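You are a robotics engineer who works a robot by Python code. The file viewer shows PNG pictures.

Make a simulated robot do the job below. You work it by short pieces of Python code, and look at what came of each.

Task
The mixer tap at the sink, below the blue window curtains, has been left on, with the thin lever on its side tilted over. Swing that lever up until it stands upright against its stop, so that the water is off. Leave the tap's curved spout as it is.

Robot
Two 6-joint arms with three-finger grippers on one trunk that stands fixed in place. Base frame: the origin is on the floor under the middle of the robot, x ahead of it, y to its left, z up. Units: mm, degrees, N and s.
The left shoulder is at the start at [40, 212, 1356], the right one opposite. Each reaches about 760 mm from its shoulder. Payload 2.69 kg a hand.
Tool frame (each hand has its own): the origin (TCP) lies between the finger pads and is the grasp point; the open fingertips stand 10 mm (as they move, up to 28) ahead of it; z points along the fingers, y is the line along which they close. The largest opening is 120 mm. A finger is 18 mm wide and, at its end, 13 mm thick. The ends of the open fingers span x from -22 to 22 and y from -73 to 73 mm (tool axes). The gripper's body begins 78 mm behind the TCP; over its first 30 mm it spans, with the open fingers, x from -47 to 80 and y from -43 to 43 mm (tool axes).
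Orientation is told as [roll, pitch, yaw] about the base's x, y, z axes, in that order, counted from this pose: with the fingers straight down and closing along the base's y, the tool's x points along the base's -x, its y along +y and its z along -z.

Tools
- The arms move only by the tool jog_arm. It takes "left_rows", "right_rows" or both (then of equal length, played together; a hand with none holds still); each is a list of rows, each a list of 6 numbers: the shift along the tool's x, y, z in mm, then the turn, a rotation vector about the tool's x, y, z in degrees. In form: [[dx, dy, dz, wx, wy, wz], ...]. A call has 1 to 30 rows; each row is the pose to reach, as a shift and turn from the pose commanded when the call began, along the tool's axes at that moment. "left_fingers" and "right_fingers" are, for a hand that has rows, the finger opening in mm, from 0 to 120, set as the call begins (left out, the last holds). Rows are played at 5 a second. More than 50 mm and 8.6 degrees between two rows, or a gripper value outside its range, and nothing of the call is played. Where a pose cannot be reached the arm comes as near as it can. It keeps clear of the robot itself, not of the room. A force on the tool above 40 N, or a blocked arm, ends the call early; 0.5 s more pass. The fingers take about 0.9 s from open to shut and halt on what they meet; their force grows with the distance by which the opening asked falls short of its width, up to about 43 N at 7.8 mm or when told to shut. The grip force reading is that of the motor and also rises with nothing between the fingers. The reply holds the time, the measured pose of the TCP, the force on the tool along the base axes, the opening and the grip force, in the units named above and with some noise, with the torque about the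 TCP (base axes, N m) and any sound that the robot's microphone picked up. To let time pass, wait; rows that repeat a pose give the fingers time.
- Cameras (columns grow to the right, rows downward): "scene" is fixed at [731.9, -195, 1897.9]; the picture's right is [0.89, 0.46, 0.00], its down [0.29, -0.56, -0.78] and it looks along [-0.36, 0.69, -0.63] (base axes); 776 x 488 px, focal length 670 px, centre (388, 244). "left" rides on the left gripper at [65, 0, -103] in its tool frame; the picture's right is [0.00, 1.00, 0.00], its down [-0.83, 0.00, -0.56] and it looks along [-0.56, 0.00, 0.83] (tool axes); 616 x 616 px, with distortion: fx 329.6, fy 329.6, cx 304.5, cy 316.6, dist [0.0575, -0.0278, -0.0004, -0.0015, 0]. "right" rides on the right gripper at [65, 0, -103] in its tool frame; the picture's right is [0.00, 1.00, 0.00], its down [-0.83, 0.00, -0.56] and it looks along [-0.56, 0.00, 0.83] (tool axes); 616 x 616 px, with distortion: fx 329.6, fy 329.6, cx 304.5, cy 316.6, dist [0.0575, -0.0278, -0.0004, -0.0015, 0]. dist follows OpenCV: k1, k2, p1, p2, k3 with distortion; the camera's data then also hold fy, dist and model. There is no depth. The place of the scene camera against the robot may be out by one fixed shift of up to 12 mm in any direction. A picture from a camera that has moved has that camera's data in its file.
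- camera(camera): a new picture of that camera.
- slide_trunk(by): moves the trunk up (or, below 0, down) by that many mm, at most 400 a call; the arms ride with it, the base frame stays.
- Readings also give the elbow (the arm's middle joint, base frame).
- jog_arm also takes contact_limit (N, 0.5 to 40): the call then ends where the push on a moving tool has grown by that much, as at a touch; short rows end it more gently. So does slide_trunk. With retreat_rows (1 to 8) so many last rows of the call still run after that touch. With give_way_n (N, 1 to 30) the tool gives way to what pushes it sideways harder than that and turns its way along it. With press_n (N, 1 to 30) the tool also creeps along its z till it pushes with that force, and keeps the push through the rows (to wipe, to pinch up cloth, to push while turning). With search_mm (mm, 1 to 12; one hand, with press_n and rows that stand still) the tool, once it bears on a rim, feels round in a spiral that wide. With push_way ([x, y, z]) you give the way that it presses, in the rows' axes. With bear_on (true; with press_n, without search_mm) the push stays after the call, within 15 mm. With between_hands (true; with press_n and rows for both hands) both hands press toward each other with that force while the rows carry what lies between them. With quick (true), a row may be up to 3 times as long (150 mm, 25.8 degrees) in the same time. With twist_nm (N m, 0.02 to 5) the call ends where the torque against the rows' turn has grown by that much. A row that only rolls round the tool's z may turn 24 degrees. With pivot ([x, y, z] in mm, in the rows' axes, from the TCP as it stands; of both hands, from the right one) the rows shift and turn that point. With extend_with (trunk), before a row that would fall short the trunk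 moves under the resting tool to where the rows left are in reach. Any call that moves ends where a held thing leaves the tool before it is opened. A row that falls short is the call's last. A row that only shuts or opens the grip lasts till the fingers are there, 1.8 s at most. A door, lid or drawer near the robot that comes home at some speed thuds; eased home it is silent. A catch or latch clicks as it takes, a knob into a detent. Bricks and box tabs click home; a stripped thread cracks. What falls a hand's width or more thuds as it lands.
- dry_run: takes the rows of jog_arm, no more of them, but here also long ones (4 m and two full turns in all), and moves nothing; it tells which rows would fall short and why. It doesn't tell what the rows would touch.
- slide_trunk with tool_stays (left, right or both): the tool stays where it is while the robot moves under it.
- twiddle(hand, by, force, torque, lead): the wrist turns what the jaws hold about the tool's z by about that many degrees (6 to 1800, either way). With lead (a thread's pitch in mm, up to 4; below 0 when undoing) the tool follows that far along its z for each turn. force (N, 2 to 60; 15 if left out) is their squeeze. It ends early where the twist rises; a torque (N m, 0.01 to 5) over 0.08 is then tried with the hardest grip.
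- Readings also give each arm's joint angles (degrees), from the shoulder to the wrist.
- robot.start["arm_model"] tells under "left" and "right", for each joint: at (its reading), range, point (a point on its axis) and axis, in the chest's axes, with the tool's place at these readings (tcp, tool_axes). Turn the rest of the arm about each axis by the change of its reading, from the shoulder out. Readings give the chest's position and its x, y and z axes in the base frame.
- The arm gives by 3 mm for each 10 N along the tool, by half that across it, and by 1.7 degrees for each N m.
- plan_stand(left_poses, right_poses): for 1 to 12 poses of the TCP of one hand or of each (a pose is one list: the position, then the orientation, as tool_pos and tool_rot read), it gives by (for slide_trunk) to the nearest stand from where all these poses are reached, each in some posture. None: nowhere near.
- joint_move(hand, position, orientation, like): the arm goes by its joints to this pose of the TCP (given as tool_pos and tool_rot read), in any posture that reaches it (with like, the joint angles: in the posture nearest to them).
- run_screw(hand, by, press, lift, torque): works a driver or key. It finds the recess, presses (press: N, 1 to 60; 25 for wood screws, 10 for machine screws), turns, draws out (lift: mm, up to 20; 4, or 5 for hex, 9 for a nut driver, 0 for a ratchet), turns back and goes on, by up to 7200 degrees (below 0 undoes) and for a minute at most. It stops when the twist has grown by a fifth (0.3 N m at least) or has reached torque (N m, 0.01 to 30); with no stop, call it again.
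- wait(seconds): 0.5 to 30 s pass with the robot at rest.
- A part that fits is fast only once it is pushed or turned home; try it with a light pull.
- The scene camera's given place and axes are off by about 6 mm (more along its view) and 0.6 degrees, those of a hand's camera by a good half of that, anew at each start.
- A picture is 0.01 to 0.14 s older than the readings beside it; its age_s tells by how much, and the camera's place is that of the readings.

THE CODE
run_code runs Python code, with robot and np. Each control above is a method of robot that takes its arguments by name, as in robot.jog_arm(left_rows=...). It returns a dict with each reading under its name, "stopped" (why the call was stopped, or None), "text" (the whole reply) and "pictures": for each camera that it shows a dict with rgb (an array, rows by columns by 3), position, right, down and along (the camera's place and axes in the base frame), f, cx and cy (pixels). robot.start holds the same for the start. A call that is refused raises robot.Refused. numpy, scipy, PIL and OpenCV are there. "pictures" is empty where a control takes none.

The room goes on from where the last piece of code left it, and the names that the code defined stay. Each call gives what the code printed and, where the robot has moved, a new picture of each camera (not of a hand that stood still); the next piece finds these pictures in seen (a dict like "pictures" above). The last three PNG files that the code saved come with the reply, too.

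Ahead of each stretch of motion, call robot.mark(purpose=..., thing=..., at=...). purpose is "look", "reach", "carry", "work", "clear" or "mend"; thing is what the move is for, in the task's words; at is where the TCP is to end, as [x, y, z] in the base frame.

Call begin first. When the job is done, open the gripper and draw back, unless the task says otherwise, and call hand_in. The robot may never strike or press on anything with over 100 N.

Request:
begin()

```text
The code runs in /workdir/runs/start0.
clock: 0.0
left_tool_pos: [205.6, 711.9, 1222.0]
left_tool_rot: [0.1, -0.1, 0.0]
left_contact_force: [0.3, -0.2, -0.2]
left_moment: [-0.03, 0.02, -0.05]
left_width: 119.8
left_grip_force: 0.0
left_joint angles: [-36.0, 108.5, 0.0, 20.1, 129.8, -92.1, -63.0]
left_elbow: [116.3, 488.2, 1414.8]
right_tool_pos: [552.3, -212.8, 1137.3]
right_tool_rot: [0.0, 0.1, 0.0]
right_contact_force: [-0.7, 0.9, 0.2]
right_moment: [-0.01, 0.01, 0.0]
right_width: 120.1
right_grip_force: 0.1
right_joint angles: [69.7, 0.0, 0.0, 45.4, 0.0, -115.2, 0.0]
right_elbow: [325.3, -212.5, 1278.9]
trunk travel left (down, up): [-483.0, 15.0]
chest position: [-0.1, -0.5, 1356.1]
chest axes: [[1.0, 0.0, -0.0002], [0.0, 1.0, -0.0003], [0.0002, 0.0003, 1.0]]
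at 0 s; pictures: scene, right, left
```

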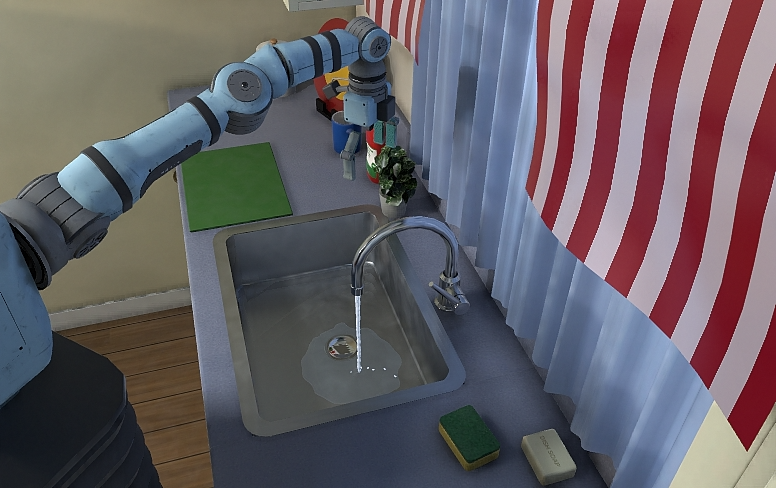

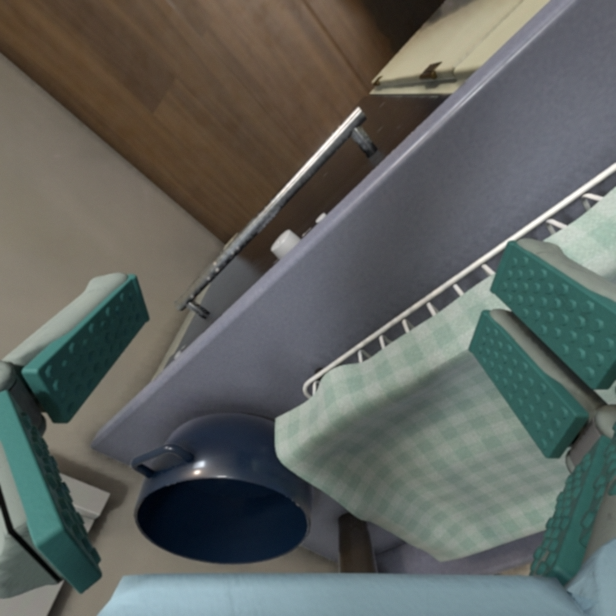

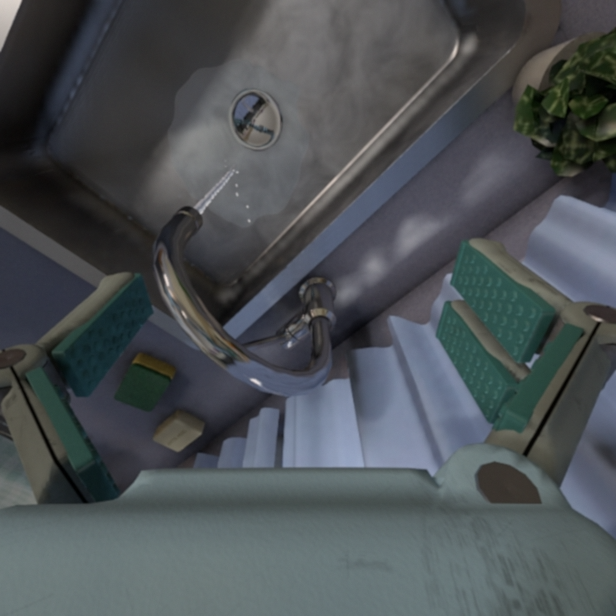

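```python
from PIL import Image
import cv2
P=robot.start['pictures']
for k,v in P.items():
    print(k,{a:(np.round(b,4).tolist() if not isinstance(b,str) else b) for a,b in v.items() if a!='rgb'})
def crop(p,box,s,name):
    im=Image.fromarray(p['rgb']).crop(box); im=im.resize((im.width*s,im.height*s),Image.BICUBIC); im.save(name)
crop(P['scene'],(400,240,500,340),10,'s.png')
crop(P['left'],(225,265,355,395),8,'l.png')
print(robot.start['arm_model'])
```

```text
scene {'position': [731.9, -195.0, 1897.9], 'right': [0.8862, 0.4632, 0.0], 'down': [0.2911, -0.5569, -0.7779], 'along': [-0.3604, 0.6894, -0.6284], 'f': 670.4, 'cx': 388.0, 'cy': 244.0, 'age_s': 0.111}
right {'position': [487.8, -212.8, 1239.0], 'right': [-0.0043, 1.0, -0.0012], 'down': [0.8317, 0.0042, 0.5552], 'along': [0.5552, 0.0014, -0.8317], 'f': 329.6, 'cx': 304.5, 'cy': 316.6, 'fy': 329.6, 'dist': [0.0575, -0.0278, -0.0004, -0.0015, 0.0], 'model': 'radial', 'age_s': 0.122}
left {'position': [141.4, 712.0, 1324.7], 'right': [0.0055, 1.0, 0.0021], 'down': [0.831, -0.0057, 0.5563], 'along': [0.5563, -0.0013, -0.831], 'f': 329.6, 'cx': 304.5, 'cy': 316.6, 'fy': 329.6, 'dist': [0.0575, -0.0278, -0.0004, -0.0015, 0.0], 'model': 'radial', 'age_s': 0.087}
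{'left': {'at': [-35.95, 108.53, 0.0, 20.14, 129.8, -92.14, -63.03], 'range': [[-66.0, 170.0], [-23.0, 147.0], [0.0, 0.0], [2.0, 144.0], [-164.0, 164.0], [-115.0, 115.0], [-172.0, 172.0]], 'point': [[39.8, 147.0, 0.1], [39.8, 211.7, 0.2], [56.2, 295.1, 22.8], [116.9, 489.6, 59.4], [132.3, 566.7, 80.1], [206.0, 711.3, 86.6], [206.1, 711.4, 31.6]], 'axis': [[0.0, -1.0, -0.0003], [0.8096, 0.0002, -0.587], [0.0, 0.0, 0.0], [-0.5566, 0.3179, -0.7676], [-0.4539, -0.8902, -0.0396], [0.8909, -0.4543, -0.0002], [-0.0008, -0.0021, 1.0]], 'slides': [False, False, False, False, False, False, False], 'tcp': [206.2, 711.7, -133.8], 'tool_axes': [[-1.0, 0.0009, -0.0008], [0.0009, 1.0, 0.0021], [0.0008, 0.0021, -1.0]]}, 'right': {'at': [69.7, 0.0, 0.0, 45.42, -0.02, -115.17, -0.03], 'range': [[-66.0, 170.0], [-23.0, 147.0], [0.0, 0.0], [2.0, 144.0], [-164.0, 164.0], [-115.0, 115.0], [-172.0, 172.0]], 'point': [[39.8, -147.8, 0.1], [39.8, -212.4, 0.0], [122.2, -212.4, -30.5], [324.3, -212.4, -75.6], [405.3, -212.4, -68.2], [552.3, -212.4, 0.7], [552.3, -212.4, -54.3]], 'axis': [[0.0, -1.0, -0.0003], [-0.3468, 0.0003, -0.9379], [0.0, 0.0, 0.0], [0.0001, -1.0, -0.0003], [0.9053, -0.0001, 0.4247], [-0.0001, -1.0, 0.0], [-0.0006, 0.0, -1.0]], 'slides': [False, False, False, False, False, False, False], 'tcp': [552.2, -212.4, -219.7], 'tool_axes': [[-1.0, -0.0004, 0.0006], [-0.0004, 1.0, 0.0], [-0.0006, 0.0, -1.0]]}}
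at 0 s; pictures: s.png, l.png
```

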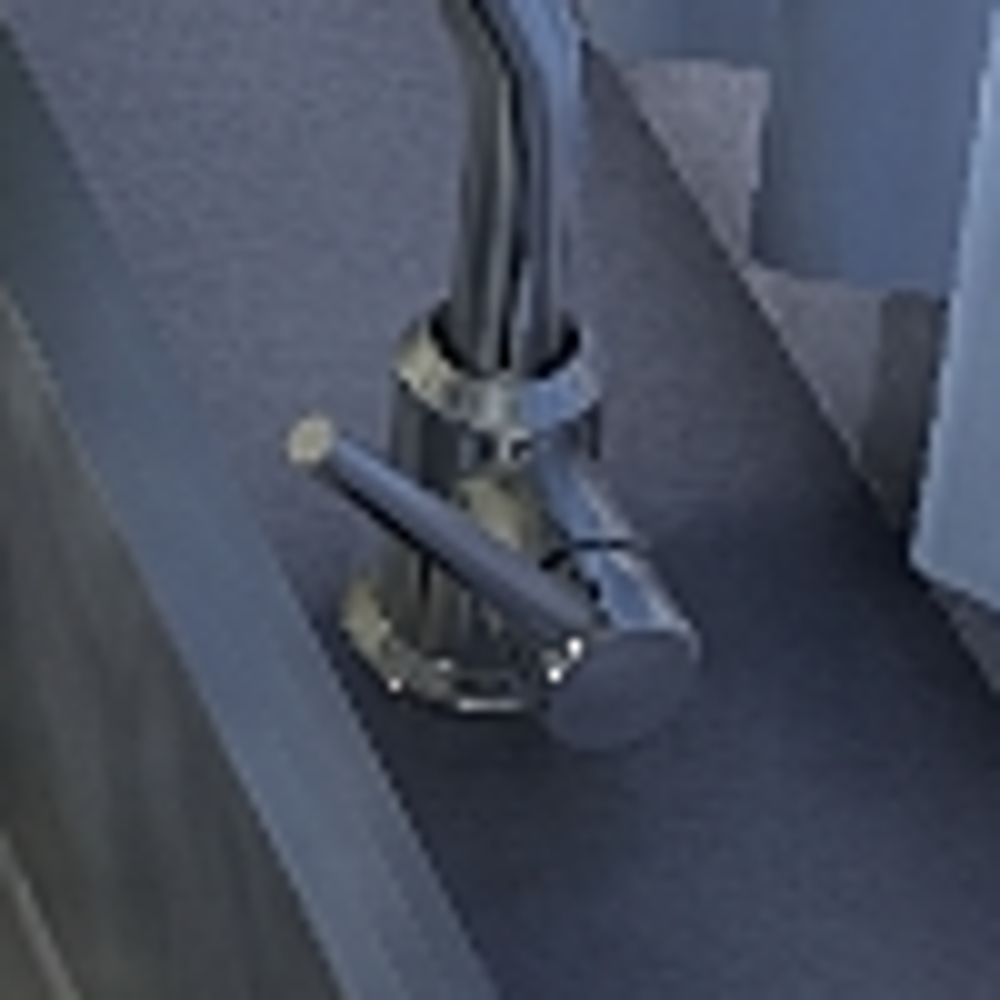

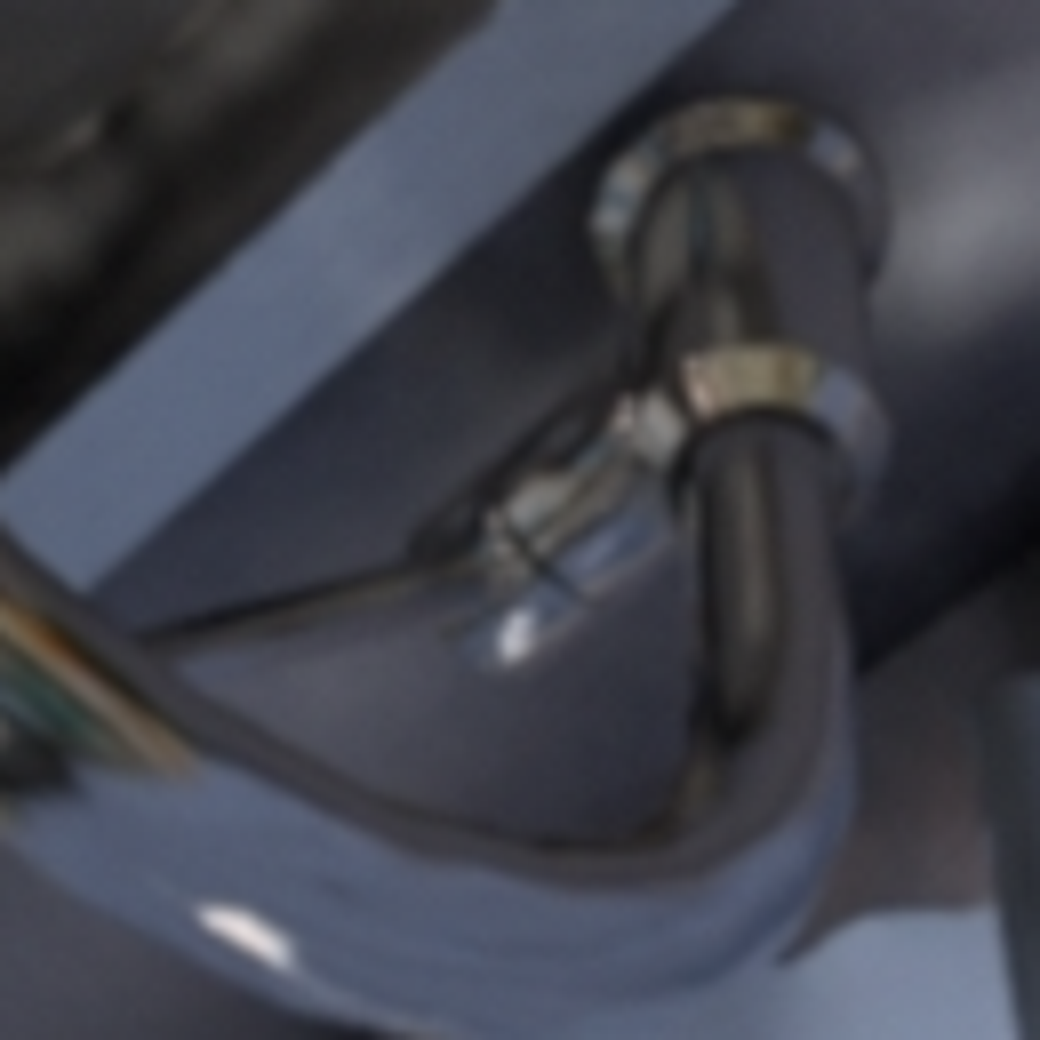

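```python
def axes(p): return np.array([p['right'],p['down'],p['along']]).T
def Kd(p): return np.array([[p['f'],0,p['cx']],[0,p.get('fy',p['f']),p['cy']],[0,0,1.]]), np.array(p.get('dist',[0]*5),float)
def ray(p,uv):
    K,d=Kd(p); q=cv2.undistortPoints(np.array([[uv]],float),K,d)[0,0]
    r=axes(p)@np.array([q[0],q[1],1]); return np.array(p['position'],float), r/np.linalg.norm(r)
def proj(p,X):
    K,d=Kd(p); X=np.atleast_2d(np.array(X,float)); c=(X-np.array(p['position']))@axes(p)
    return cv2.projectPoints(c,np.zeros(3),np.zeros(3),K,d)[0][:,0]
def tri(*obs):
    A=np.zeros((3,3));b=np.zeros(3);R=[ray(p,uv) for p,uv in obs]
    for o,r in R:
        M=np.eye(3)-np.outer(r,r);A+=M;b+=M@o
    X=np.linalg.solve(A,b)
    return X.round(1),[round(float(np.linalg.norm(np.cross(X-o,r))),1) for o,r in R]
def onz(p,uv,z):
    o,r=ray(p,uv); return o+r*(z-o[2])/r[2]
S,L=P['scene'],P['left']
sc=lambda u,v:(400+u/10-.5,240+v/10-.5)
lc=lambda u,v:(225+u/8-.5,265+v/8-.5)
print('drain',tri((S,(342,347)),(L,(255,119))))
print('spout end',tri((S,(357,293)),(L,(190,217))))
print('collar top',tri((S,sc(505,335)),(L,lc(765,485))))
print('base',tri((S,sc(470,620)),(L,lc(740,225))))
print('lever root',tri((S,sc(580,620)),(L,lc(450,590))))
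print('hub end',tri((S,sc(620,690)),(L,lc(440,620))))
print('soap',tri((S,(549,452)),(L,(180,432))))
print('sponge',tri((S,(469,433)),(L,(143,386))))
crop(P['scene'],(180,130,620,488),3,'s.png')
crop(P['left'],(0,0,616,500),2,'l.png')
```

```text
drain (array([174.2, 647.3, 794.8]), [2.9, 2.9])
spout end (array([ 239.7,  608.7, 1016.9]), [4.5, 4.5])
collar top (array([ 372.1,  737.4, 1013.9]), [11.5, 11.5])
base (array([370.4, 735.4, 938.5]), [10.5, 10.5])
lever root (array([408.6, 689.1, 992.9]), [12.9, 12.9])
hub end (array([420.6, 685.4, 983.6]), [11.4, 11.4])
soap (array([662.7, 488.7, 937.4]), [10.0, 10.0])
sponge (array([534.1, 459.1, 945.5]), [8.3, 8.3])
at 0 s; pictures: s.png, l.png
```

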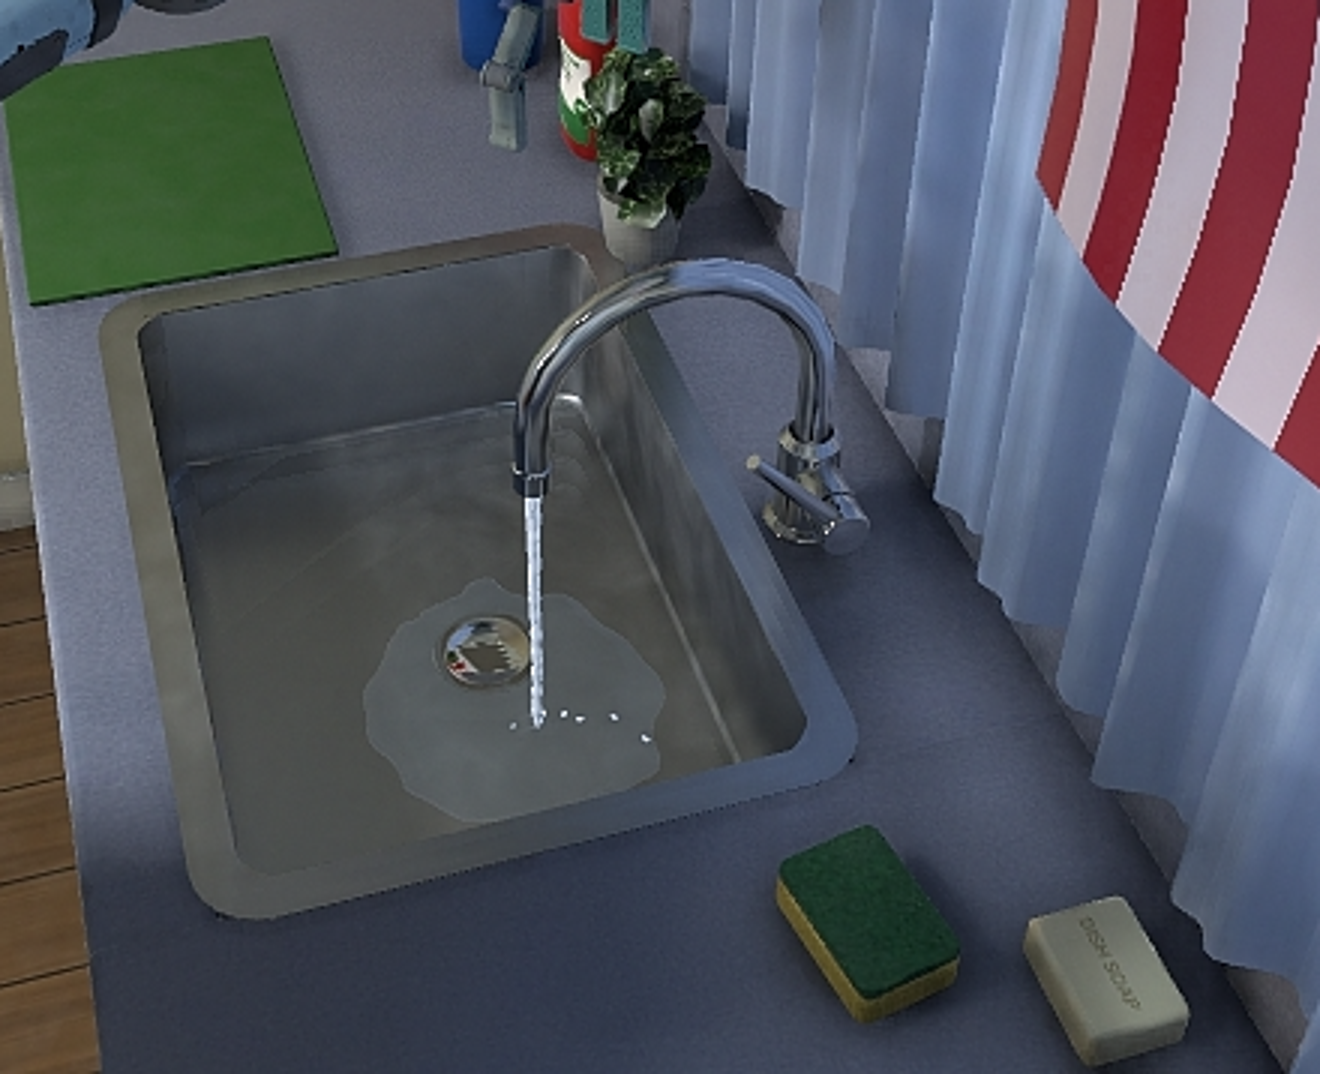

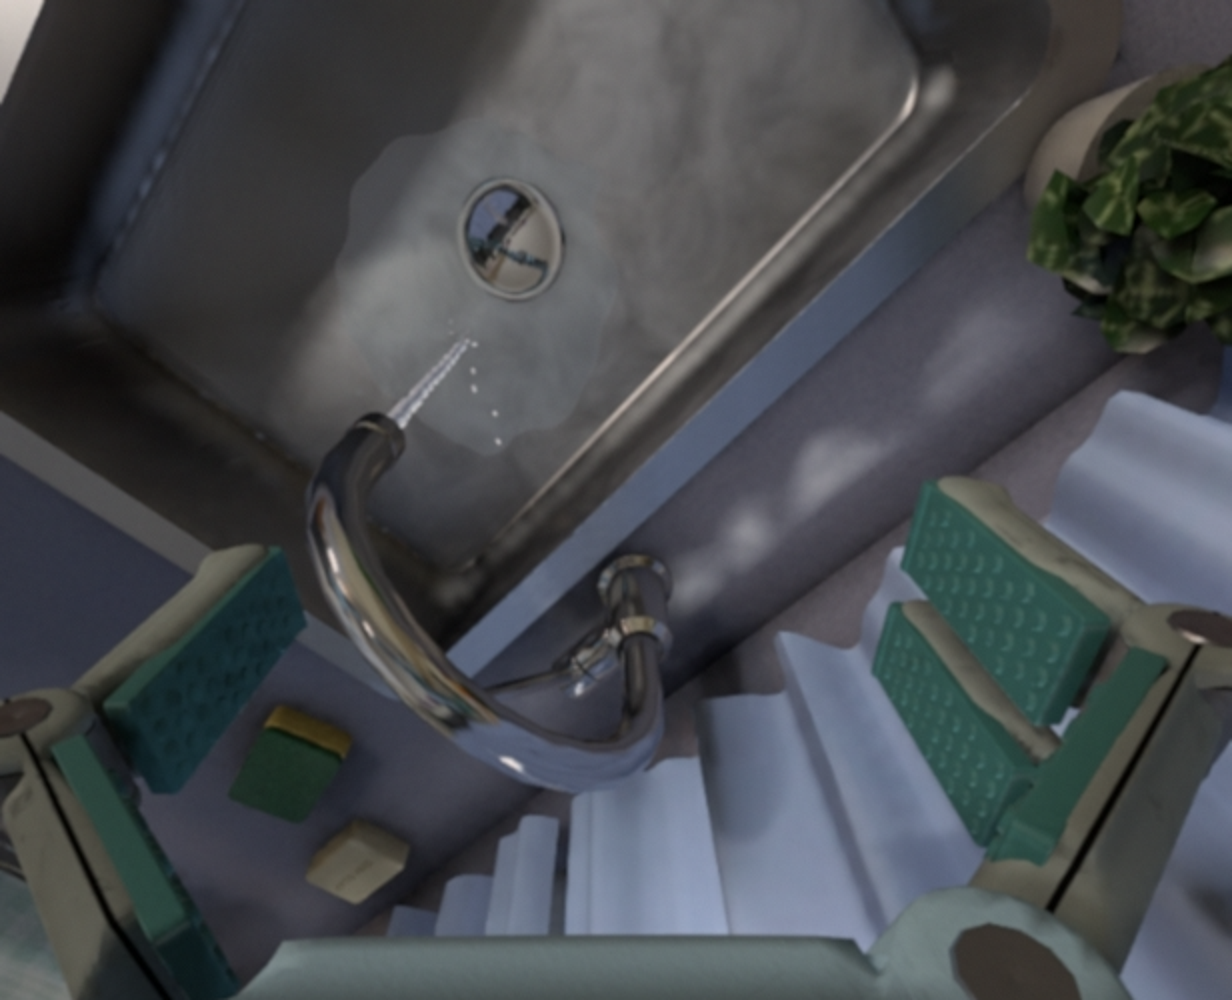

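```python
from PIL import ImageDraw
from scipy.spatial.transform import Rotation as Rot
R0=np.diag([-1.,1,-1])
def RT(rot): return Rot.from_euler('xyz',rot,degrees=True).as_matrix()@R0
def rpy(R): return Rot.from_matrix(R@R0.T).as_euler('xyz',degrees=True)
st=robot.start
Tp=np.array(st['left_tool_pos']);TR=RT(st['left_tool_rot'])
pts=[Tp+TR@np.array(q) for q in [(-9,-60,10),(9,-60,10),(-9,-73,10),(9,-73,10),(-22,60,10),(-4,60,10),(4,60,10),(22,60,10)]]
def over(p,box,s,name,pts=(),lines=()):
    im=Image.fromarray(p['rgb']).crop(box); im=im.resize((im.width*s,im.height*s),Image.BICUBIC); d=ImageDraw.Draw(im)
    f=lambda X:[((u+.5-box[0])*s,(v+.5-box[1])*s) for u,v in proj(p,X)]
    if len(pts):
        for u,v in f(pts): d.ellipse([u-3,v-3,u+3,v+3],outline='red',fill='yellow')
    for l in lines: d.line(f(l),fill='red')
    im.save(name)
over(S,(320,80,430,190),9,'s.png',pts)
over(L,(0,200,616,500),2,'l.png',pts)
for z in (920,935):
  print(z)
  for nm,p,a,b in [('rim back L',L,(470/2,675/2),(1020/2,185/2)),('rim back S',S,(180+850/3,130+705/3),(180+650/3,130+310/3)),('front S',S,(180+100/3,130+1060/3),(180+5/3,130+200/3)),('wall S',S,(180+1280/3,130+1060/3),(180+760/3,130+215/3)),('wall L',L,(670/2,692/2),(1120/2,360/2))]:
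    A,B=onz(p,a,z),onz(p,b,z);d=B-A;print(nm,A.round(),B.round(),np.degrees(np.arctan2(d[1],d[0])).round(1))
```

```text
920
rim back L [450. 604. 920.] [145. 918. 920.] 134.2
rim back S [467. 620. 920.] [171. 923. 920.] 134.4
front S [206. 204. 920.] [-383.  805.  920.] 134.4
wall S [767. 498. 920.] [ 194. 1081.  920.] 134.5
wall L [468. 759. 920.] [ 228. 1003.  920.] 134.6
935
rim back L [439. 608. 935.] [145. 911. 935.] 134.2
rim back S [471. 608. 935.] [179. 906. 935.] 134.4
front S [214. 198. 935.] [-366.  789.  935.] 134.4
wall S [767. 487. 935.] [ 202. 1061.  935.] 134.5
wall L [456. 757. 935.] [225. 992. 935.] 134.6
at 0 s; pictures: s.png, l.png
```

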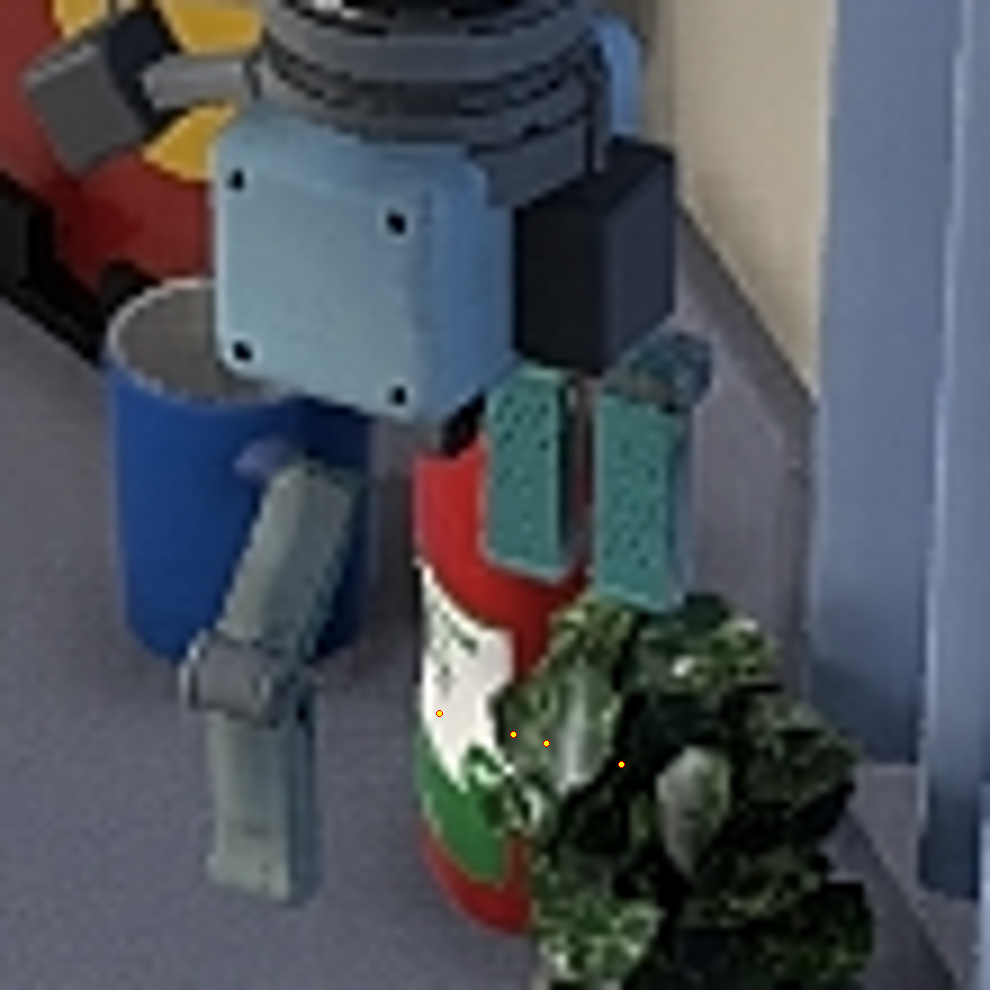

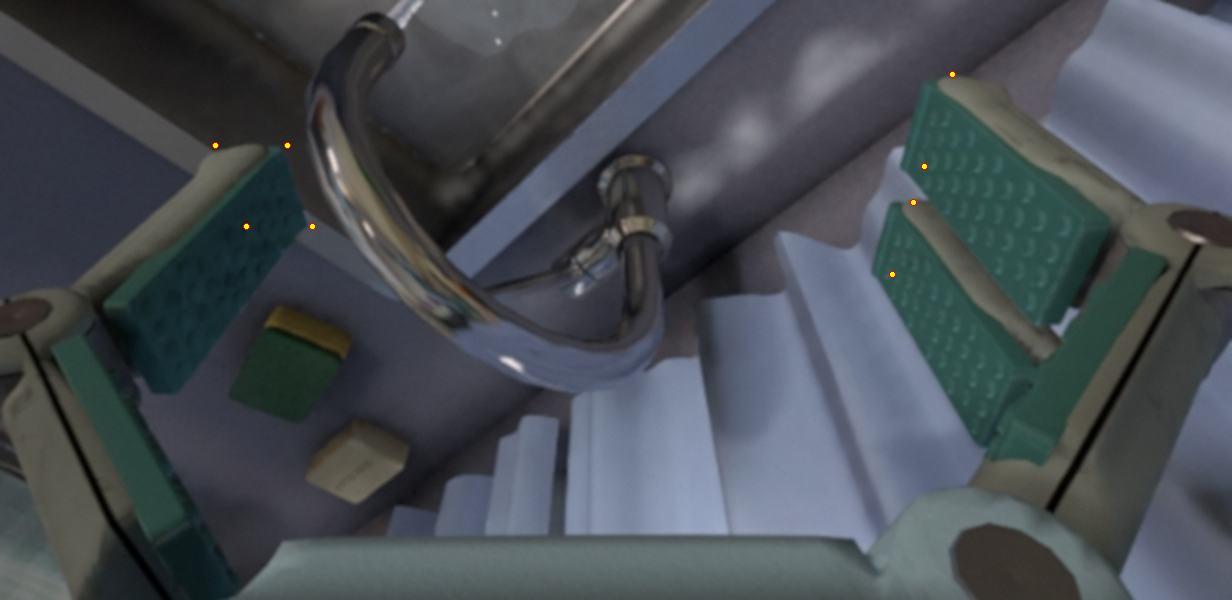

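```python
from scipy.optimize import least_squares
def adj(p,x):
    q=dict(p);A=axes(p);q['position']=np.array(p['position'])+A@x[:3]
    A=A@Rot.from_rotvec(np.radians(x[3:6])).as_matrix();q['right'],q['down'],q['along']=A.T;return q
g=lambda u,v:(320+u/9-.5,80+v/9-.5)
l2=lambda u,v:(u/2-.5,200+v/2-.5)
l1=lambda u,v:(u/2-.5,v/2-.5)
s3=lambda u,v:(180+u/3-.5,130+v/3-.5)
W=lambda q:Tp+TR@np.array(q,float)
knownS=[(W((22,60,10)),g(487,556)),(W((4,60,10)),g(560,578)),(W((-4,60,10)),g(594,590)),(W((-22,60,10)),g(668,610)),(W((9,-72,9)),g(212,880)),(W((-9,-72,9)),g(288,903))]
knownL=[(W((9,-60,10)),l2(279,147)),(W((-9,-60,10)),l2(307,225)),(W((22,60,10)),l2(925,83)),(W((4,60,10)),l2(902,168)),(W((-4,60,10)),l2(892,204)),(W((-22,60,10)),l2(873,272))]
pairs=dict(drain=(s3(487,652),l1(511,238)),spout=(s3(531,488),l1(381,432)),collar=(sc(505,335),lc(762,482)),base=(sc(468,622),lc(740,228)),sp1=(s3(868,824),l1(343,763)),sp2=(s3(778,865),l1(268,727)),sp3=(s3(868,998),l1(230,797)),sp4=(s3(962,952),l1(300,823)),splash=(s3(538,722),l1(467,342)))
def res(x):
    s,l=adj(S,x[:6]),adj(L,x[6:12]);r=[x[:3]/9,x[3:6]/.6,x[6:9]/3,x[9:12]/.35]
    for X,uv in knownS:r.append((proj(s,X)[0]-uv)/1.2)
    for X,uv in knownL:r.append((proj(l,X)[0]-uv)/5)
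    for i,(a,b) in enumerate(pairs.values()):
        X=x[12+3*i:15+3*i];r+=[(proj(s,X)[0]-a)/.8,(proj(l,X)[0]-b)/1.]
    return np.concatenate(r)
x0=np.concatenate([np.zeros(12)]+[tri((S,a),(L,b))[0] for a,b in pairs.values()])
o=least_squares(res,x0,loss='soft_l1');xs=o.x
print(xs[:12].round(2),o.cost);print(res(xs).round(1))
S2,L2=adj(S,xs[:6]),adj(L,xs[6:12])
for i,k in enumerate(pairs):print(k,xs[12+3*i:15+3*i].round(1))
print('lever root',tri((S2,sc(580,620)),(L2,lc(450,590))))
print('hub end',tri((S2,sc(620,690)),(L2,lc(440,620))))
B=xs[12+9:12+12].copy()
a=np.radians(134.4);U=-np.array([np.cos(a),np.sin(a),0]);Z=np.array([0,0,1.]);V=np.cross(Z,U) # U: along the hub, V: toward the wall
loc=lambda X:np.array([U,V,Z])@(np.array(X)-B)
def onU(p,uv,u):
    o,r=ray(p,uv);return o+r*(u-(o-B)@U)/(r@U)
def onV(p,uv,u):
    o,r=ray(p,uv);return o+r*(u-(o-B)@V)/(r@V)
print(U,V,'hubend on V=0',loc(onV(S2,sc(620,690),0)))
for u in (50,55,60,65,70,75):
    print(u,'S tip',loc(onU(S2,sc(310,440),u)).round(),'S root',loc(onU(S2,sc(580,620),u)).round(),'S hub',loc(onU(S2,sc(620,690),u)).round(),'L root',loc(onU(L2,lc(450,590),u)).round(),'L mid',loc(onU(L2,lc(170,665),u)).round())
```

```text
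[-4.08  9.67  3.23 -0.99 -0.13 -0.7   2.73  0.08 -2.8   0.11  0.   -0.15] 4.981720855118957
[-0.5  1.1  0.4 -1.6 -0.2 -1.2  0.9  0.  -0.9  0.3  0.  -0.4 -0.4  0.3
 -0.3  0.2 -0.4 -0.  -0.3  0.1  0.3 -0.1  0.5  0.   0.1  0.  -0.2  0.2
  0.4 -0.3  0.1  0.1  0.2  0.1  0.1  0.4 -0.3  0.   0.1  0.2  0.2 -0.
 -0.1 -0.1  0.  -0.  -0.  -0.   0.4 -0.2 -0.3 -0.3  0.6 -0.2 -0.5 -0.6
 -0.2  0.1  0.2  0.2 -0.1  0.   0.1  0.1 -0.4  0.2  0.4  0.4  0.4 -0.
 -0.2 -0.2]
drain [171.9 641.6 745.6]
spout [242.7 597.6 985.8]
collar [379.1 733.4 986.8]
base [377.9 732.1 907.3]
sp1 [525.3 496.6 934.4]
sp2 [490.  447.  931.9]
sp3 [567.9 393.4 931.5]
sp4 [601.8 443.3 931.8]
splash [241.6 599.8 749.8]
lever root (array([417. , 682.8, 967.7]), [2.0, 2.0])
hub end (array([429.2, 679. , 958.7]), [0.6, 0.6])
[ 0.69966334 -0.71447268 -0.        ] [ 0.71447268  0.69966334 -0.        ] hubend on V=0 [ 7.38407427e+01 -4.18245694e-14  5.16356620e+01]
50 S tip [ 50. -58. 111.] S root [50.  1. 48.] S hub [50. 11. 25.] L root [ 50. -19.  80.] L mid [ 50. -65. 141.]
55 S tip [ 55. -60. 117.] S root [55. -1. 53.] S hub [55.  9. 31.] L root [ 55. -15.  72.] L mid [ 55. -63. 134.]
60 S tip [ 60. -62. 122.] S root [60. -4. 58.] S hub [60.  7. 36.] L root [ 60. -10.  64.] L mid [ 60. -60. 127.]
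65 S tip [ 65. -64. 127.] S root [65. -6. 64.] S hub [65.  4. 42.] L root [65. -6. 56.] L mid [ 65. -57. 120.]
70 S tip [ 70. -66. 132.] S root [70. -8. 69.] S hub [70.  2. 47.] L root [70. -2. 47.] L mid [ 70. -54. 113.]
75 S tip [ 75. -68. 137.] S root [ 75. -11.  75.] S hub [75. -1. 53.] L root [75.  2. 39.] L mid [ 75. -51. 106.]
at 0 s; pictures: none, as the robot has not moved
```

```python
M=np.array([U,V,Z]).T
wl=lambda q:B+np.array(q,float)@M.T
for uv in [(531,440),(545,370),(600,310),(700,275),(770,285),(812,340),(815,400)]:
    print('spout',loc(onU(S2,s3(*uv),0)).round())
for a_,b_ in [((935,500),(778,633)),((935,500),(697,700)),((978,580),(697,700)),((888,410),(778,633)),((888,410),(893,548)),((978,580),(660,760)),((1092,785),(520,817))]:
    X,e=tri((S2,s3(*a_)),(L2,l1(*b_)));print('curt',a_,b_,loc(X).round(),e)
print('wall',loc(onz(S2,s3(1280,1060),903)).round())
am=st['arm_model']['left'];C=np.array(st['chest position'])
def fk(q):
    R=np.eye(3);t=np.zeros(3);pts=[]
    for i in range(7):
        ax=np.array(am['axis'][i]);p=np.array(am['point'][i]);pts.append(R@p+t+C)
        if np.linalg.norm(ax)<.5:continue
        Ri=Rot.from_rotvec(ax/np.linalg.norm(ax)*np.radians(q[i]-am['at'][i])).as_matrix()
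        t=t+R@(p-Ri@p);R=R@Ri
    return R@np.array(am['tcp'])+t+C,R@np.array(am['tool_axes']).T,np.array(pts)
idx=[0,1,3,4,5,6];rg=np.array(am['range'])[idx]
def ik(p,R,q0):
    def f(x):
        q=np.zeros(7);q[idx]=x;a,b,_=fk(q);return np.concatenate([a-p,200*Rot.from_matrix(b@R.T).as_rotvec()])
    o=least_squares(f,np.clip(np.array(q0)[idx],rg[:,0]+.01,rg[:,1]-.01),bounds=(rg[:,0],rg[:,1]));q=np.zeros(7);q[idx]=o.x;return q,np.linalg.norm(o.fun)
def orient(yaw,pitch,roll):
    y_,p_=np.radians([yaw,pitch]);z=np.array([-np.sin(y_)*np.cos(p_),np.cos(y_)*np.cos(p_),-np.sin(p_)]);x=np.array([np.cos(y_),np.sin(y_),0])
    return M@np.array([x,np.cross(z,x),z]).T@Rot.from_euler('z',roll,degrees=True).as_matrix()
print('start',loc(Tp))
for roll in (0,90,180,-90):
  for yaw,pitch in ((15,25),(30,25)):
    R1=orient(yaw,pitch,roll);rv=Rot.from_matrix(TR.T@R1).as_rotvec()
    q=np.array(am['at']);out=[];cp=np.array([loc(Tp),[40,-190,330],[130,-190,300],[85,-125,120]])
    worst=0
    for s in np.linspace(0,1,13)[1:]:
        p=wl((1-s)**3*cp[0]+3*s*(1-s)**2*cp[1]+3*s*s*(1-s)*cp[2]+s**3*cp[3])
        q,e=ik(p,TR@Rot.from_rotvec(rv*s).as_matrix(),q);worst=max(worst,e)
    q1,e1=ik(wl([68,-80,105]),R1,q);q2,e2=ik(wl([68,-25,135]),R1,q1)
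    print(roll,yaw,pitch,'turn',np.degrees(np.linalg.norm(rv)).round(),'x',(M.T@R1[:,0]).round(2),q.round(),round(worst,1),q1.round(),round(e1,1),q2.round(),round(e2,1))
```

```text
spout [   0. -190.  119.]
spout [   0. -180.  175.]
spout [  -0. -144.  215.]
spout [  0. -81. 228.]
spout [ -0. -35. 210.]
spout [  0.  -4. 159.]
spout [  0.   2. 106.]
curt (935, 500) (778, 633) [-38. 128. -47.] [8.7, 8.7]
curt (935, 500) (697, 700) [26. 91. 21.] [6.1, 6.1]
curt (978, 580) (697, 700) [ 52. 124. -36.] [12.1, 12.1]
curt (888, 410) (778, 633) [-57.  85.  29.] [1.1, 1.1]
curt (888, 410) (893, 548) [-148.  135.  -56.] [6.8, 6.8]
curt (978, 580) (660, 760) [ 91. 106.  16.] [19.3, 19.3]
curt (1092, 785) (520, 817) [253. 103. -11.] [7.2, 7.2]
wall [455. 107.  -4.]
start [-106.09864604 -137.2243561   314.65476141]
0 15 25 turn 154.0 x [0.97 0.26 0.  ] [-13.  47.   0. 103. -18. -72. 172.] 101.2 [ -8.  49.   0.  89. -16. -60. 172.] 8.4 [  2.  51.   0.  79. -11. -53. 166.] 0.0
0 30 25 turn 167.0 x [0.87 0.5  0.  ] [ -3.  39.   0.  98. -25. -82. 172.] 97.3 [  3.  40.   0.  84. -24. -72. 172.] 3.1 [ 15.  42.   0.  72. -22. -66. 166.] 0.0
90 15 25 turn 86.0 x [ 0.11 -0.41 -0.91] [-17.  50.   0. 104. -18. -69.  89.] 65.8 [-10.  50.   0.  90. -17. -58.  86.] 0.0 [  2.  51.   0.  79. -11. -53.  76.] 0.0
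90 30 25 turn 95.0 x [ 0.21 -0.37 -0.91] [ -3.  39.   0.  99. -25. -82.  83.] 57.7 [  3.  40.   0.  84. -24. -71.  83.] 0.0 [ 15.  42.   0.  72. -22. -66.  76.] 0.0
180 15 25 turn 71.0 x [-0.97 -0.26 -0.  ] [-17.  50.   0. 104. -18. -69.  -1.] 38.5 [-10.  50.   0.  90. -17. -58.  -4.] 0.0 [  2.  51.   0.  79. -11. -53. -14.] 0.0
180 30 25 turn 67.0 x [-0.87 -0.5  -0.  ] [ -3.  39.   0.  99. -25. -82.  -7.] 29.9 [  3.  40.   0.  84. -24. -71.  -7.] 0.0 [ 15.  42.   0.  71. -22. -66. -14.] 0.0
-90 15 25 turn 131.0 x [-0.11  0.41  0.91] [-17.  50.   0. 104. -18. -69. -91.] 12.3 [-10.  50.   0.  90. -17. -58. -94.] 0.0 [   2.   51.    0.   79.  -11.  -53. -104.] 0.0
-90 30 25 turn 119.0 x [-0.21  0.37  0.91] [ -3.  39.   0.  99. -25. -82. -97.] 27.6 [  3.  40.   0.  84. -24. -71. -97.] 0.0 [  15.   42.    0.   71.  -22.  -66. -104.] 0.0
at 0 s; pictures: none, as the robot has not moved
```

```python
sp=np.array([[0,0,z] for z in range(0,136,8)]+[[0,-96+96*np.cos(t),135+96*np.sin(t)] for t in np.linspace(0,np.pi,36)]+[[0,-192,z] for z in range(135,75,-8)],float)
def boxd(Pt,lo,hi): return np.linalg.norm(np.maximum(np.maximum(np.array(lo)-Pt,Pt-np.array(hi)),0),axis=1).min()
def segd(Pt,a,b):
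    t=np.clip((Pt-a)@(b-a)/((b-a)@(b-a)),0,1);return np.linalg.norm(Pt-a-np.outer(t,b-a),axis=1).min()
def clear(q,w=0):
    p,R,J=fk(q);Pw=wl(sp);Pt=(Pw-p)@R
    d=[boxd(Pt,(-22,-w/2-15,-20),(22,w/2+15,28)),boxd(Pt,(-24,-max(45,w/2+22),-78),(24,max(45,w/2+22),-20)),boxd(Pt,(-50,-48,-165),(50,48,-78)),boxd(Pt,(40,-22,-135),(90,22,-88)),segd(Pw,J[5],J[6])-50,segd(Pw,J[3],J[5])-55]
    return np.array(d)-13
q0=np.array(am['at'])
for roll,yaw in ((180,30),(90,20),(-90,20),(0,20)):
    q1,e=ik(wl([80,-110,115]),orient(yaw,25,roll),[-3,39,0,99,-25,-82,{180:0,90:85,-90:-95,0:170}[roll]])
    print(roll,q1.round(),e)
    for s in np.linspace(0,1,11):
        q=q0+(q1-q0)*s;p,R,J=fk(q);print(loc(p).round(),(M.T@R[:,2]).round(2),'wrist',loc(J[5]).round(),clear(q).round())
```

```text
180 [ -1.  40.   0.  94. -24. -79.  -7.] 3.8598752594020344e-13
[-105. -137.  315.] [-0.  0. -1.] wrist [-105. -138.  535.] [ 86. 112. 156. 206. 210. 252.]
[-149. -176.  260.] [-0.13 -0.15 -0.98] wrist [-120. -143.  476.] [116. 107. 114. 197. 171. 208.]
[-179. -208.  212.] [-0.26 -0.26 -0.93] wrist [-123. -151.  417.] [141. 121.  99. 192. 137. 160.]
[-197. -229.  168.] [-0.38 -0.3  -0.87] wrist [-113. -162.  360.] [156. 121.  88. 181. 104. 111.]
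[-202. -235.  128.] [-0.51 -0.27 -0.82] wrist [ -90. -175.  309.] [160. 116.  59. 157.  67.  63.]
[-190. -227.   93.] [-0.6  -0.17 -0.78] wrist [ -57. -189.  265.] [147. 102.  33. 129.  23.  18.]
[-161. -207.   65.] [-0.66 -0.01 -0.75] wrist [ -16. -206.  231.] [117.  73.   1.  94. -13. -16.]
[-115. -180.   49.] [-0.66  0.2  -0.72] wrist [  31. -223.  208.] [ 76.  28. -13.  51. -38.  -9.]
[ -55. -150.   50.] [-0.62  0.41 -0.67] wrist [  82. -242.  197.] [ 38. -13. -13.   9.  -7.  35.]
[  13. -125.   71.] [-0.54  0.62 -0.57] wrist [ 132. -262.  197.] [22. 11. -2. -2. 47. 86.]
[  80. -110.  115.] [-0.45  0.78 -0.42] wrist [ 180. -283.  208.] [ 76.  66.  49.  35. 102. 135.]
90 [-10.  46.   0.  98. -19. -71.  86.] 3.676174522515598e-13
[-105. -137.  315.] [-0.  0. -1.] wrist [-105. -138.  535.] [ 86. 112. 156. 206. 210. 252.]
[-147. -172.  262.] [-0.14 -0.14 -0.98] wrist [-116. -141.  478.] [115. 100. 110. 190. 170. 207.]
[-177. -200.  216.] [-0.28 -0.24 -0.93] wrist [-116. -148.  421.] [140. 111.  93. 176. 134. 158.]
[-196. -216.  175.] [-0.41 -0.26 -0.87] wrist [-105. -158.  367.] [157. 110.  82. 160. 101. 110.]
[-202. -220.  137.] [-0.53 -0.22 -0.82] wrist [ -85. -172.  318.] [163. 107.  56. 132.  67.  65.]
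[-192. -211.  104.] [-0.62 -0.1  -0.78] wrist [ -56. -189.  276.] [152.  93.  35. 103.  28.  24.]
[-164. -192.   77.] [-0.65  0.07 -0.75] wrist [ -20. -208.  242.] [125.  65.   4.  71.  -5.  -6.]
[-119. -167.   60.] [-0.63  0.28 -0.72] wrist [  21. -228.  219.] [ 85.  23. -13.  42. -31.  -4.]
[ -59. -142.   58.] [-0.56  0.49 -0.67] wrist [  64. -250.  205.] [ 40. -13. -13.  10. -14.  30.]
[  10. -121.   76.] [-0.44  0.69 -0.57] wrist [ 107. -274.  202.] [ 25. -13. -11.  23.  33.  74.]
[  80. -110.  115.] [-0.31  0.85 -0.42] wrist [ 148. -298.  208.] [ 78.  43.  39.  81.  84. 121.]
-90 [-10.  46.   0.  98. -19. -71. -94.] 2.5326274254580905e-13
[-105. -137.  315.] [-0.  0. -1.] wrist [-105. -138.  535.] [ 86. 112. 156. 206. 210. 252.]
[-147. -172.  262.] [-0.14 -0.14 -0.98] wrist [-116. -141.  478.] [114. 109. 117. 199. 170. 207.]
[-177. -200.  216.] [-0.28 -0.24 -0.93] wrist [-116. -148.  421.] [139. 129. 106. 198. 134. 158.]
[-196. -216.  175.] [-0.41 -0.26 -0.87] wrist [-105. -158.  367.] [156. 134. 100. 190. 101. 110.]
[-202. -220.  137.] [-0.53 -0.22 -0.82] wrist [ -85. -172.  318.] [162. 129.  66. 162.  67.  65.]
[-192. -211.  104.] [-0.62 -0.1  -0.78] wrist [ -56. -189.  276.] [148. 109.  34. 126.  28.  24.]
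[-164. -192.   77.] [-0.65  0.07 -0.75] wrist [ -20. -208.  242.] [118.  72.  -5.  82.  -5.  -6.]
[-119. -167.   59.] [-0.63  0.28 -0.72] wrist [  21. -228.  219.] [ 78.  28. -13.  31. -31.  -4.]
[ -59. -142.   58.] [-0.56  0.49 -0.67] wrist [  64. -250.  205.] [ 40.  -9. -13. -13. -14.  30.]
[  10. -121.   76.] [-0.44  0.69 -0.57] wrist [ 107. -274.  202.] [ 28. -13. -13.   0.  33.  75.]
[  80. -110.  115.] [-0.31  0.85 -0.42] wrist [ 148. -298.  208.] [ 78.  43.  39.  63.  84. 121.]
0 [ -8.  45.   0.  98. -19. -72. 172.] 7.714089672136674
[-105. -137.  315.] [-0.  0. -1.] wrist [-105. -138.  535.] [ 86. 112. 156. 206. 210. 252.]
[-146. -172.  262.] [-0.14 -0.14 -0.98] wrist [-117. -141.  478.] [116.  98. 109. 185. 170. 207.]
[-177. -201.  215.] [-0.27 -0.24 -0.93] wrist [-117. -148.  420.] [144. 110.  99. 163. 134. 159.]
[-195. -218.  173.] [-0.4  -0.27 -0.88] wrist [-106. -159.  366.] [163. 115.  97. 139. 101. 110.]
[-200. -222.  135.] [-0.52 -0.22 -0.82] wrist [ -85. -173.  317.] [162. 106.  71. 105.  67.  64.]
[-189. -213.  101.] [-0.61 -0.11 -0.79] wrist [ -55. -189.  274.] [147.  89.  35.  70.  27.  22.]
[-160. -194.   73.] [-0.65  0.06 -0.76] wrist [ -18. -207.  241.] [115.  60.  -3.  32.  -7.  -8.]
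[-115. -169.   56.] [-0.63  0.26 -0.73] wrist [  24. -226.  218.] [ 75.  28. -13.  -6. -33.  -5.]
[ -54. -143.   56.] [-0.56  0.48 -0.68] wrist [  69. -248.  205.] [ 37. -13. -13.   8. -12.  31.]
[  14. -121.   75.] [-0.45  0.68 -0.58] wrist [ 113. -270.  203.] [30. -6. -9. 72. 37. 77.]
[  84. -108.  115.] [-0.33  0.84 -0.43] wrist [ 156. -294.  210.] [ 76.  66.  43. 136.  89. 124.]
at 0 s; pictures: none, as the robot has not moved
```

```python
from scipy.interpolate import BSpline
Rp=orient(35,22,180);ct=np.array([13,8,26.])
pre=wl([66,-98,108])-Rp@ct
q1,e=ik(pre,Rp,[-3,39,0,99,-25,-82,0]);print(pre.round(),loc(pre).round(),q1.round(),e,clear(q1).round())
for th in (41,30,20,10,0,-5):
    t=np.radians(th);c=[63,2-78*np.sin(t)-5*np.cos(t),52+78*np.cos(t)-5*np.sin(t)]
    q,e=ik(wl(c)-Rp@ct,Rp,q1);print(th,q.round(),round(e,1),clear(q).round())
nc=7;kn=np.r_[[0]*3,np.linspace(0,1,nc-2),[1]*3];ss=np.linspace(0,1,31)
def spl(x,s=ss):
    c=np.vstack([q0[idx],x.reshape(-1,6),q1[idx]]);Q=np.zeros((len(s),7));Q[:,idx]=BSpline(kn,c,3)(s);return Q
def cost(x):
    Q=spl(x);F=[fk(q) for q in Q];p=np.array([f[0] for f in F]);R=Rot.from_matrix([f[1] for f in F])
    r=[np.diff(p,axis=0).ravel(),np.degrees((R[:-1].inv()*R[1:]).as_rotvec()).ravel()*3,np.diff(Q,axis=0).ravel()*1.6,np.diff(p,2,axis=0).ravel()*2]
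    r.append(np.concatenate([np.maximum(0,50-clear(q,max(0,120*(1-s/.3)))) for q,s in zip(Q,ss)])*4)
    r.append(np.maximum(0,rg[:,0]+8-Q[:,idx]).ravel()*10);r.append(np.maximum(0,Q[:,idx]-rg[:,1]+8).ravel()*10);r.append(np.maximum(0,20-Q[:,3])*10)
    return np.concatenate(r)
xi=np.linspace(q0[idx],q1[idx],nc)[1:-1].copy();xi[:,0]+=np.array([15,35,45,40,15]);
o=least_squares(cost,xi.ravel(),max_nfev=40);xp=o.x
for q,s in zip(spl(xp),ss):
    p,R,J=fk(q);print(q[idx].round(),loc(p).round(),(M.T@R[:,2]).round(2),'wr',loc(J[5]).round(),clear(q,max(0,120*(1-s/.3))).min().round())
def boxl(lo,hi,f):
    import itertools
    c=[np.array(v) for v in itertools.product(*zip(lo,hi))];return [[f(a),f(b)] for a in c for b in c if (a!=b).sum()==1]
over(S2,(300,20,430,190),6,'s.png',lines=boxl((-50,-48,-165),(50,48,-78),W)+boxl((40,-22,-135),(90,22,-88),W))
```

```text
[ 362.  587. 1018.] [  92. -113.  110.] [  4.  32.   0.  89. -35. -81.  -7.] 2.7917040422166417e-13 [ 86.  79.  70.  57. 124. 154.]
41 [ 13.  33.   0.  75. -35. -73.  -7.] 0.0 [ 63.  85.  72.  45. 114. 134.]
30 [ 15.  34.   0.  73. -34. -72.  -9.] 0.0 [ 55.  76.  72.  47. 114. 131.]
20 [ 18.  34.   0.  70. -34. -71. -10.] 0.0 [ 48.  69.  71.  48. 114. 129.]
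10 [ 21.  35.   0.  66. -34. -68. -10.] 0.0 [ 43.  63.  71.  51. 115. 127.]
0 [ 24.  34.   0.  61. -35. -66. -10.] 0.0 [ 40.  60.  70.  54. 115. 126.]
-5 [ 26.  34.   0.  58. -36. -64. -10.] 0.0 [ 40.  59.  70.  56. 116. 125.]
[-36. 109.  20. 130. -92. -63.] [-105. -137.  315.] [-0.  0. -1.] wr [-105. -138.  535.] 70.0
[-31. 109.  26. 126. -91. -60.] [ -94. -134.  316.] [-0.01  0.   -1.  ] wr [ -93. -134.  536.] 65.0
[-27. 109.  31. 122. -90. -56.] [ -82. -132.  317.] [-0.01  0.   -1.  ] wr [ -79. -133.  538.] 61.0
[-22. 108.  37. 117. -89. -52.] [ -70. -129.  319.] [-0.02  0.01 -1.  ] wr [ -65. -132.  539.] 58.0
[-18. 108.  43. 113. -89. -48.] [ -59. -127.  320.] [-0.04  0.03 -1.  ] wr [ -51. -133.  540.] 55.0
[-14. 107.  48. 109. -88. -44.] [ -47. -126.  322.] [-0.05  0.05 -1.  ] wr [ -36. -136.  541.] 53.0
[-10. 107.  54. 105. -88. -40.] [ -35. -124.  323.] [-0.06  0.07 -1.  ] wr [ -21. -140.  542.] 52.0
[ -6. 106.  59. 101. -88. -37.] [ -22. -124.  323.] [-0.08  0.1  -0.99] wr [  -6. -145.  542.] 51.0
[ -3. 104.  64.  97. -88. -33.] [ -10. -123.  324.] [-0.09  0.13 -0.99] wr [   9. -152.  541.] 52.0
[  0. 103.  70.  93. -88. -29.] [   3. -122.  323.] [-0.1   0.17 -0.98] wr [  24. -159.  539.] 53.0
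[  3. 101.  75.  89. -89. -25.] [  16. -122.  322.] [-0.11  0.2  -0.97] wr [  39. -167.  536.] 52.0
[  6.  99.  79.  84. -89. -22.] [  29. -122.  319.] [-0.11  0.24 -0.96] wr [  54. -176.  532.] 51.0
[  8.  97.  84.  80. -90. -19.] [  41. -121.  316.] [-0.12  0.29 -0.95] wr [  68. -184.  526.] 50.0
[ 10.  94.  88.  75. -91. -16.] [  52. -121.  312.] [-0.13  0.33 -0.94] wr [  81. -193.  518.] 50.0
[ 11.  92.  92.  71. -92. -13.] [  63. -119.  307.] [-0.14  0.37 -0.92] wr [  94. -201.  509.] 51.0
[ 12.  89.  95.  65. -92. -11.] [  72. -118.  300.] [-0.15  0.41 -0.9 ] wr [ 106. -208.  498.] 51.0
[ 12.  86.  98.  60. -93. -10.] [  80. -116.  291.] [-0.17  0.45 -0.88] wr [ 117. -215.  484.] 51.0
[ 12.  82. 100.  54. -94.  -8.] [  86. -115.  280.] [-0.19  0.48 -0.85] wr [ 128. -221.  469.] 50.0
[ 12.  79. 102.  48. -95.  -8.] [  91. -113.  268.] [-0.21  0.52 -0.83] wr [ 137. -227.  451.] 50.0
[ 11.  75. 104.  42. -96.  -7.] [  95. -111.  256.] [-0.23  0.55 -0.8 ] wr [ 146. -232.  433.] 50.0
[ 10.  71. 105.  35. -96.  -7.] [  97. -110.  242.] [-0.25  0.58 -0.78] wr [ 153. -237.  413.] 52.0
[  9.  67. 105.  29. -97.  -7.] [  98. -109.  228.] [-0.28  0.6  -0.75] wr [ 160. -242.  392.] 54.0
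[  8.  63. 105.  22. -96.  -8.] [  99. -108.  214.] [-0.31  0.63 -0.71] wr [ 166. -247.  371.] 58.0
[  7.  59. 105.  15. -96.  -8.] [  99. -107.  200.] [-0.33  0.65 -0.68] wr [ 172. -251.  350.] 56.0
[  6.  55. 104.   7. -95.  -9.] [  98. -107.  186.] [-0.36  0.67 -0.64] wr [ 178. -255.  328.] 55.0
[  5.  51. 103.   0. -93. -10.] [  98. -107.  173.] [-0.39  0.69 -0.61] wr [ 184. -259.  306.] 56.0
[  5.  47. 101.  -7. -91. -10.] [  96. -107.  160.] [-0.42  0.71 -0.56] wr [ 189. -263.  284.] 56.0
[  5.  43.  98. -14. -89. -10.] [  95. -108.  147.] [-0.45  0.72 -0.52] wr [ 195. -267.  262.] 54.0
[  4.  39.  96. -21. -87. -10.] [  94. -109.  135.] [-0.48  0.74 -0.47] wr [ 200. -271.  239.] 54.0
[  4.  36.  92. -28. -84.  -9.] [  93. -111.  123.] [-0.51  0.75 -0.42] wr [ 205. -276.  216.] 55.0
[  4.  32.  89. -35. -81.  -7.] [  92. -113.  110.] [-0.53  0.76 -0.37] wr [ 209. -280.  193.] 57.0
at 0 s; pictures: s.png
```

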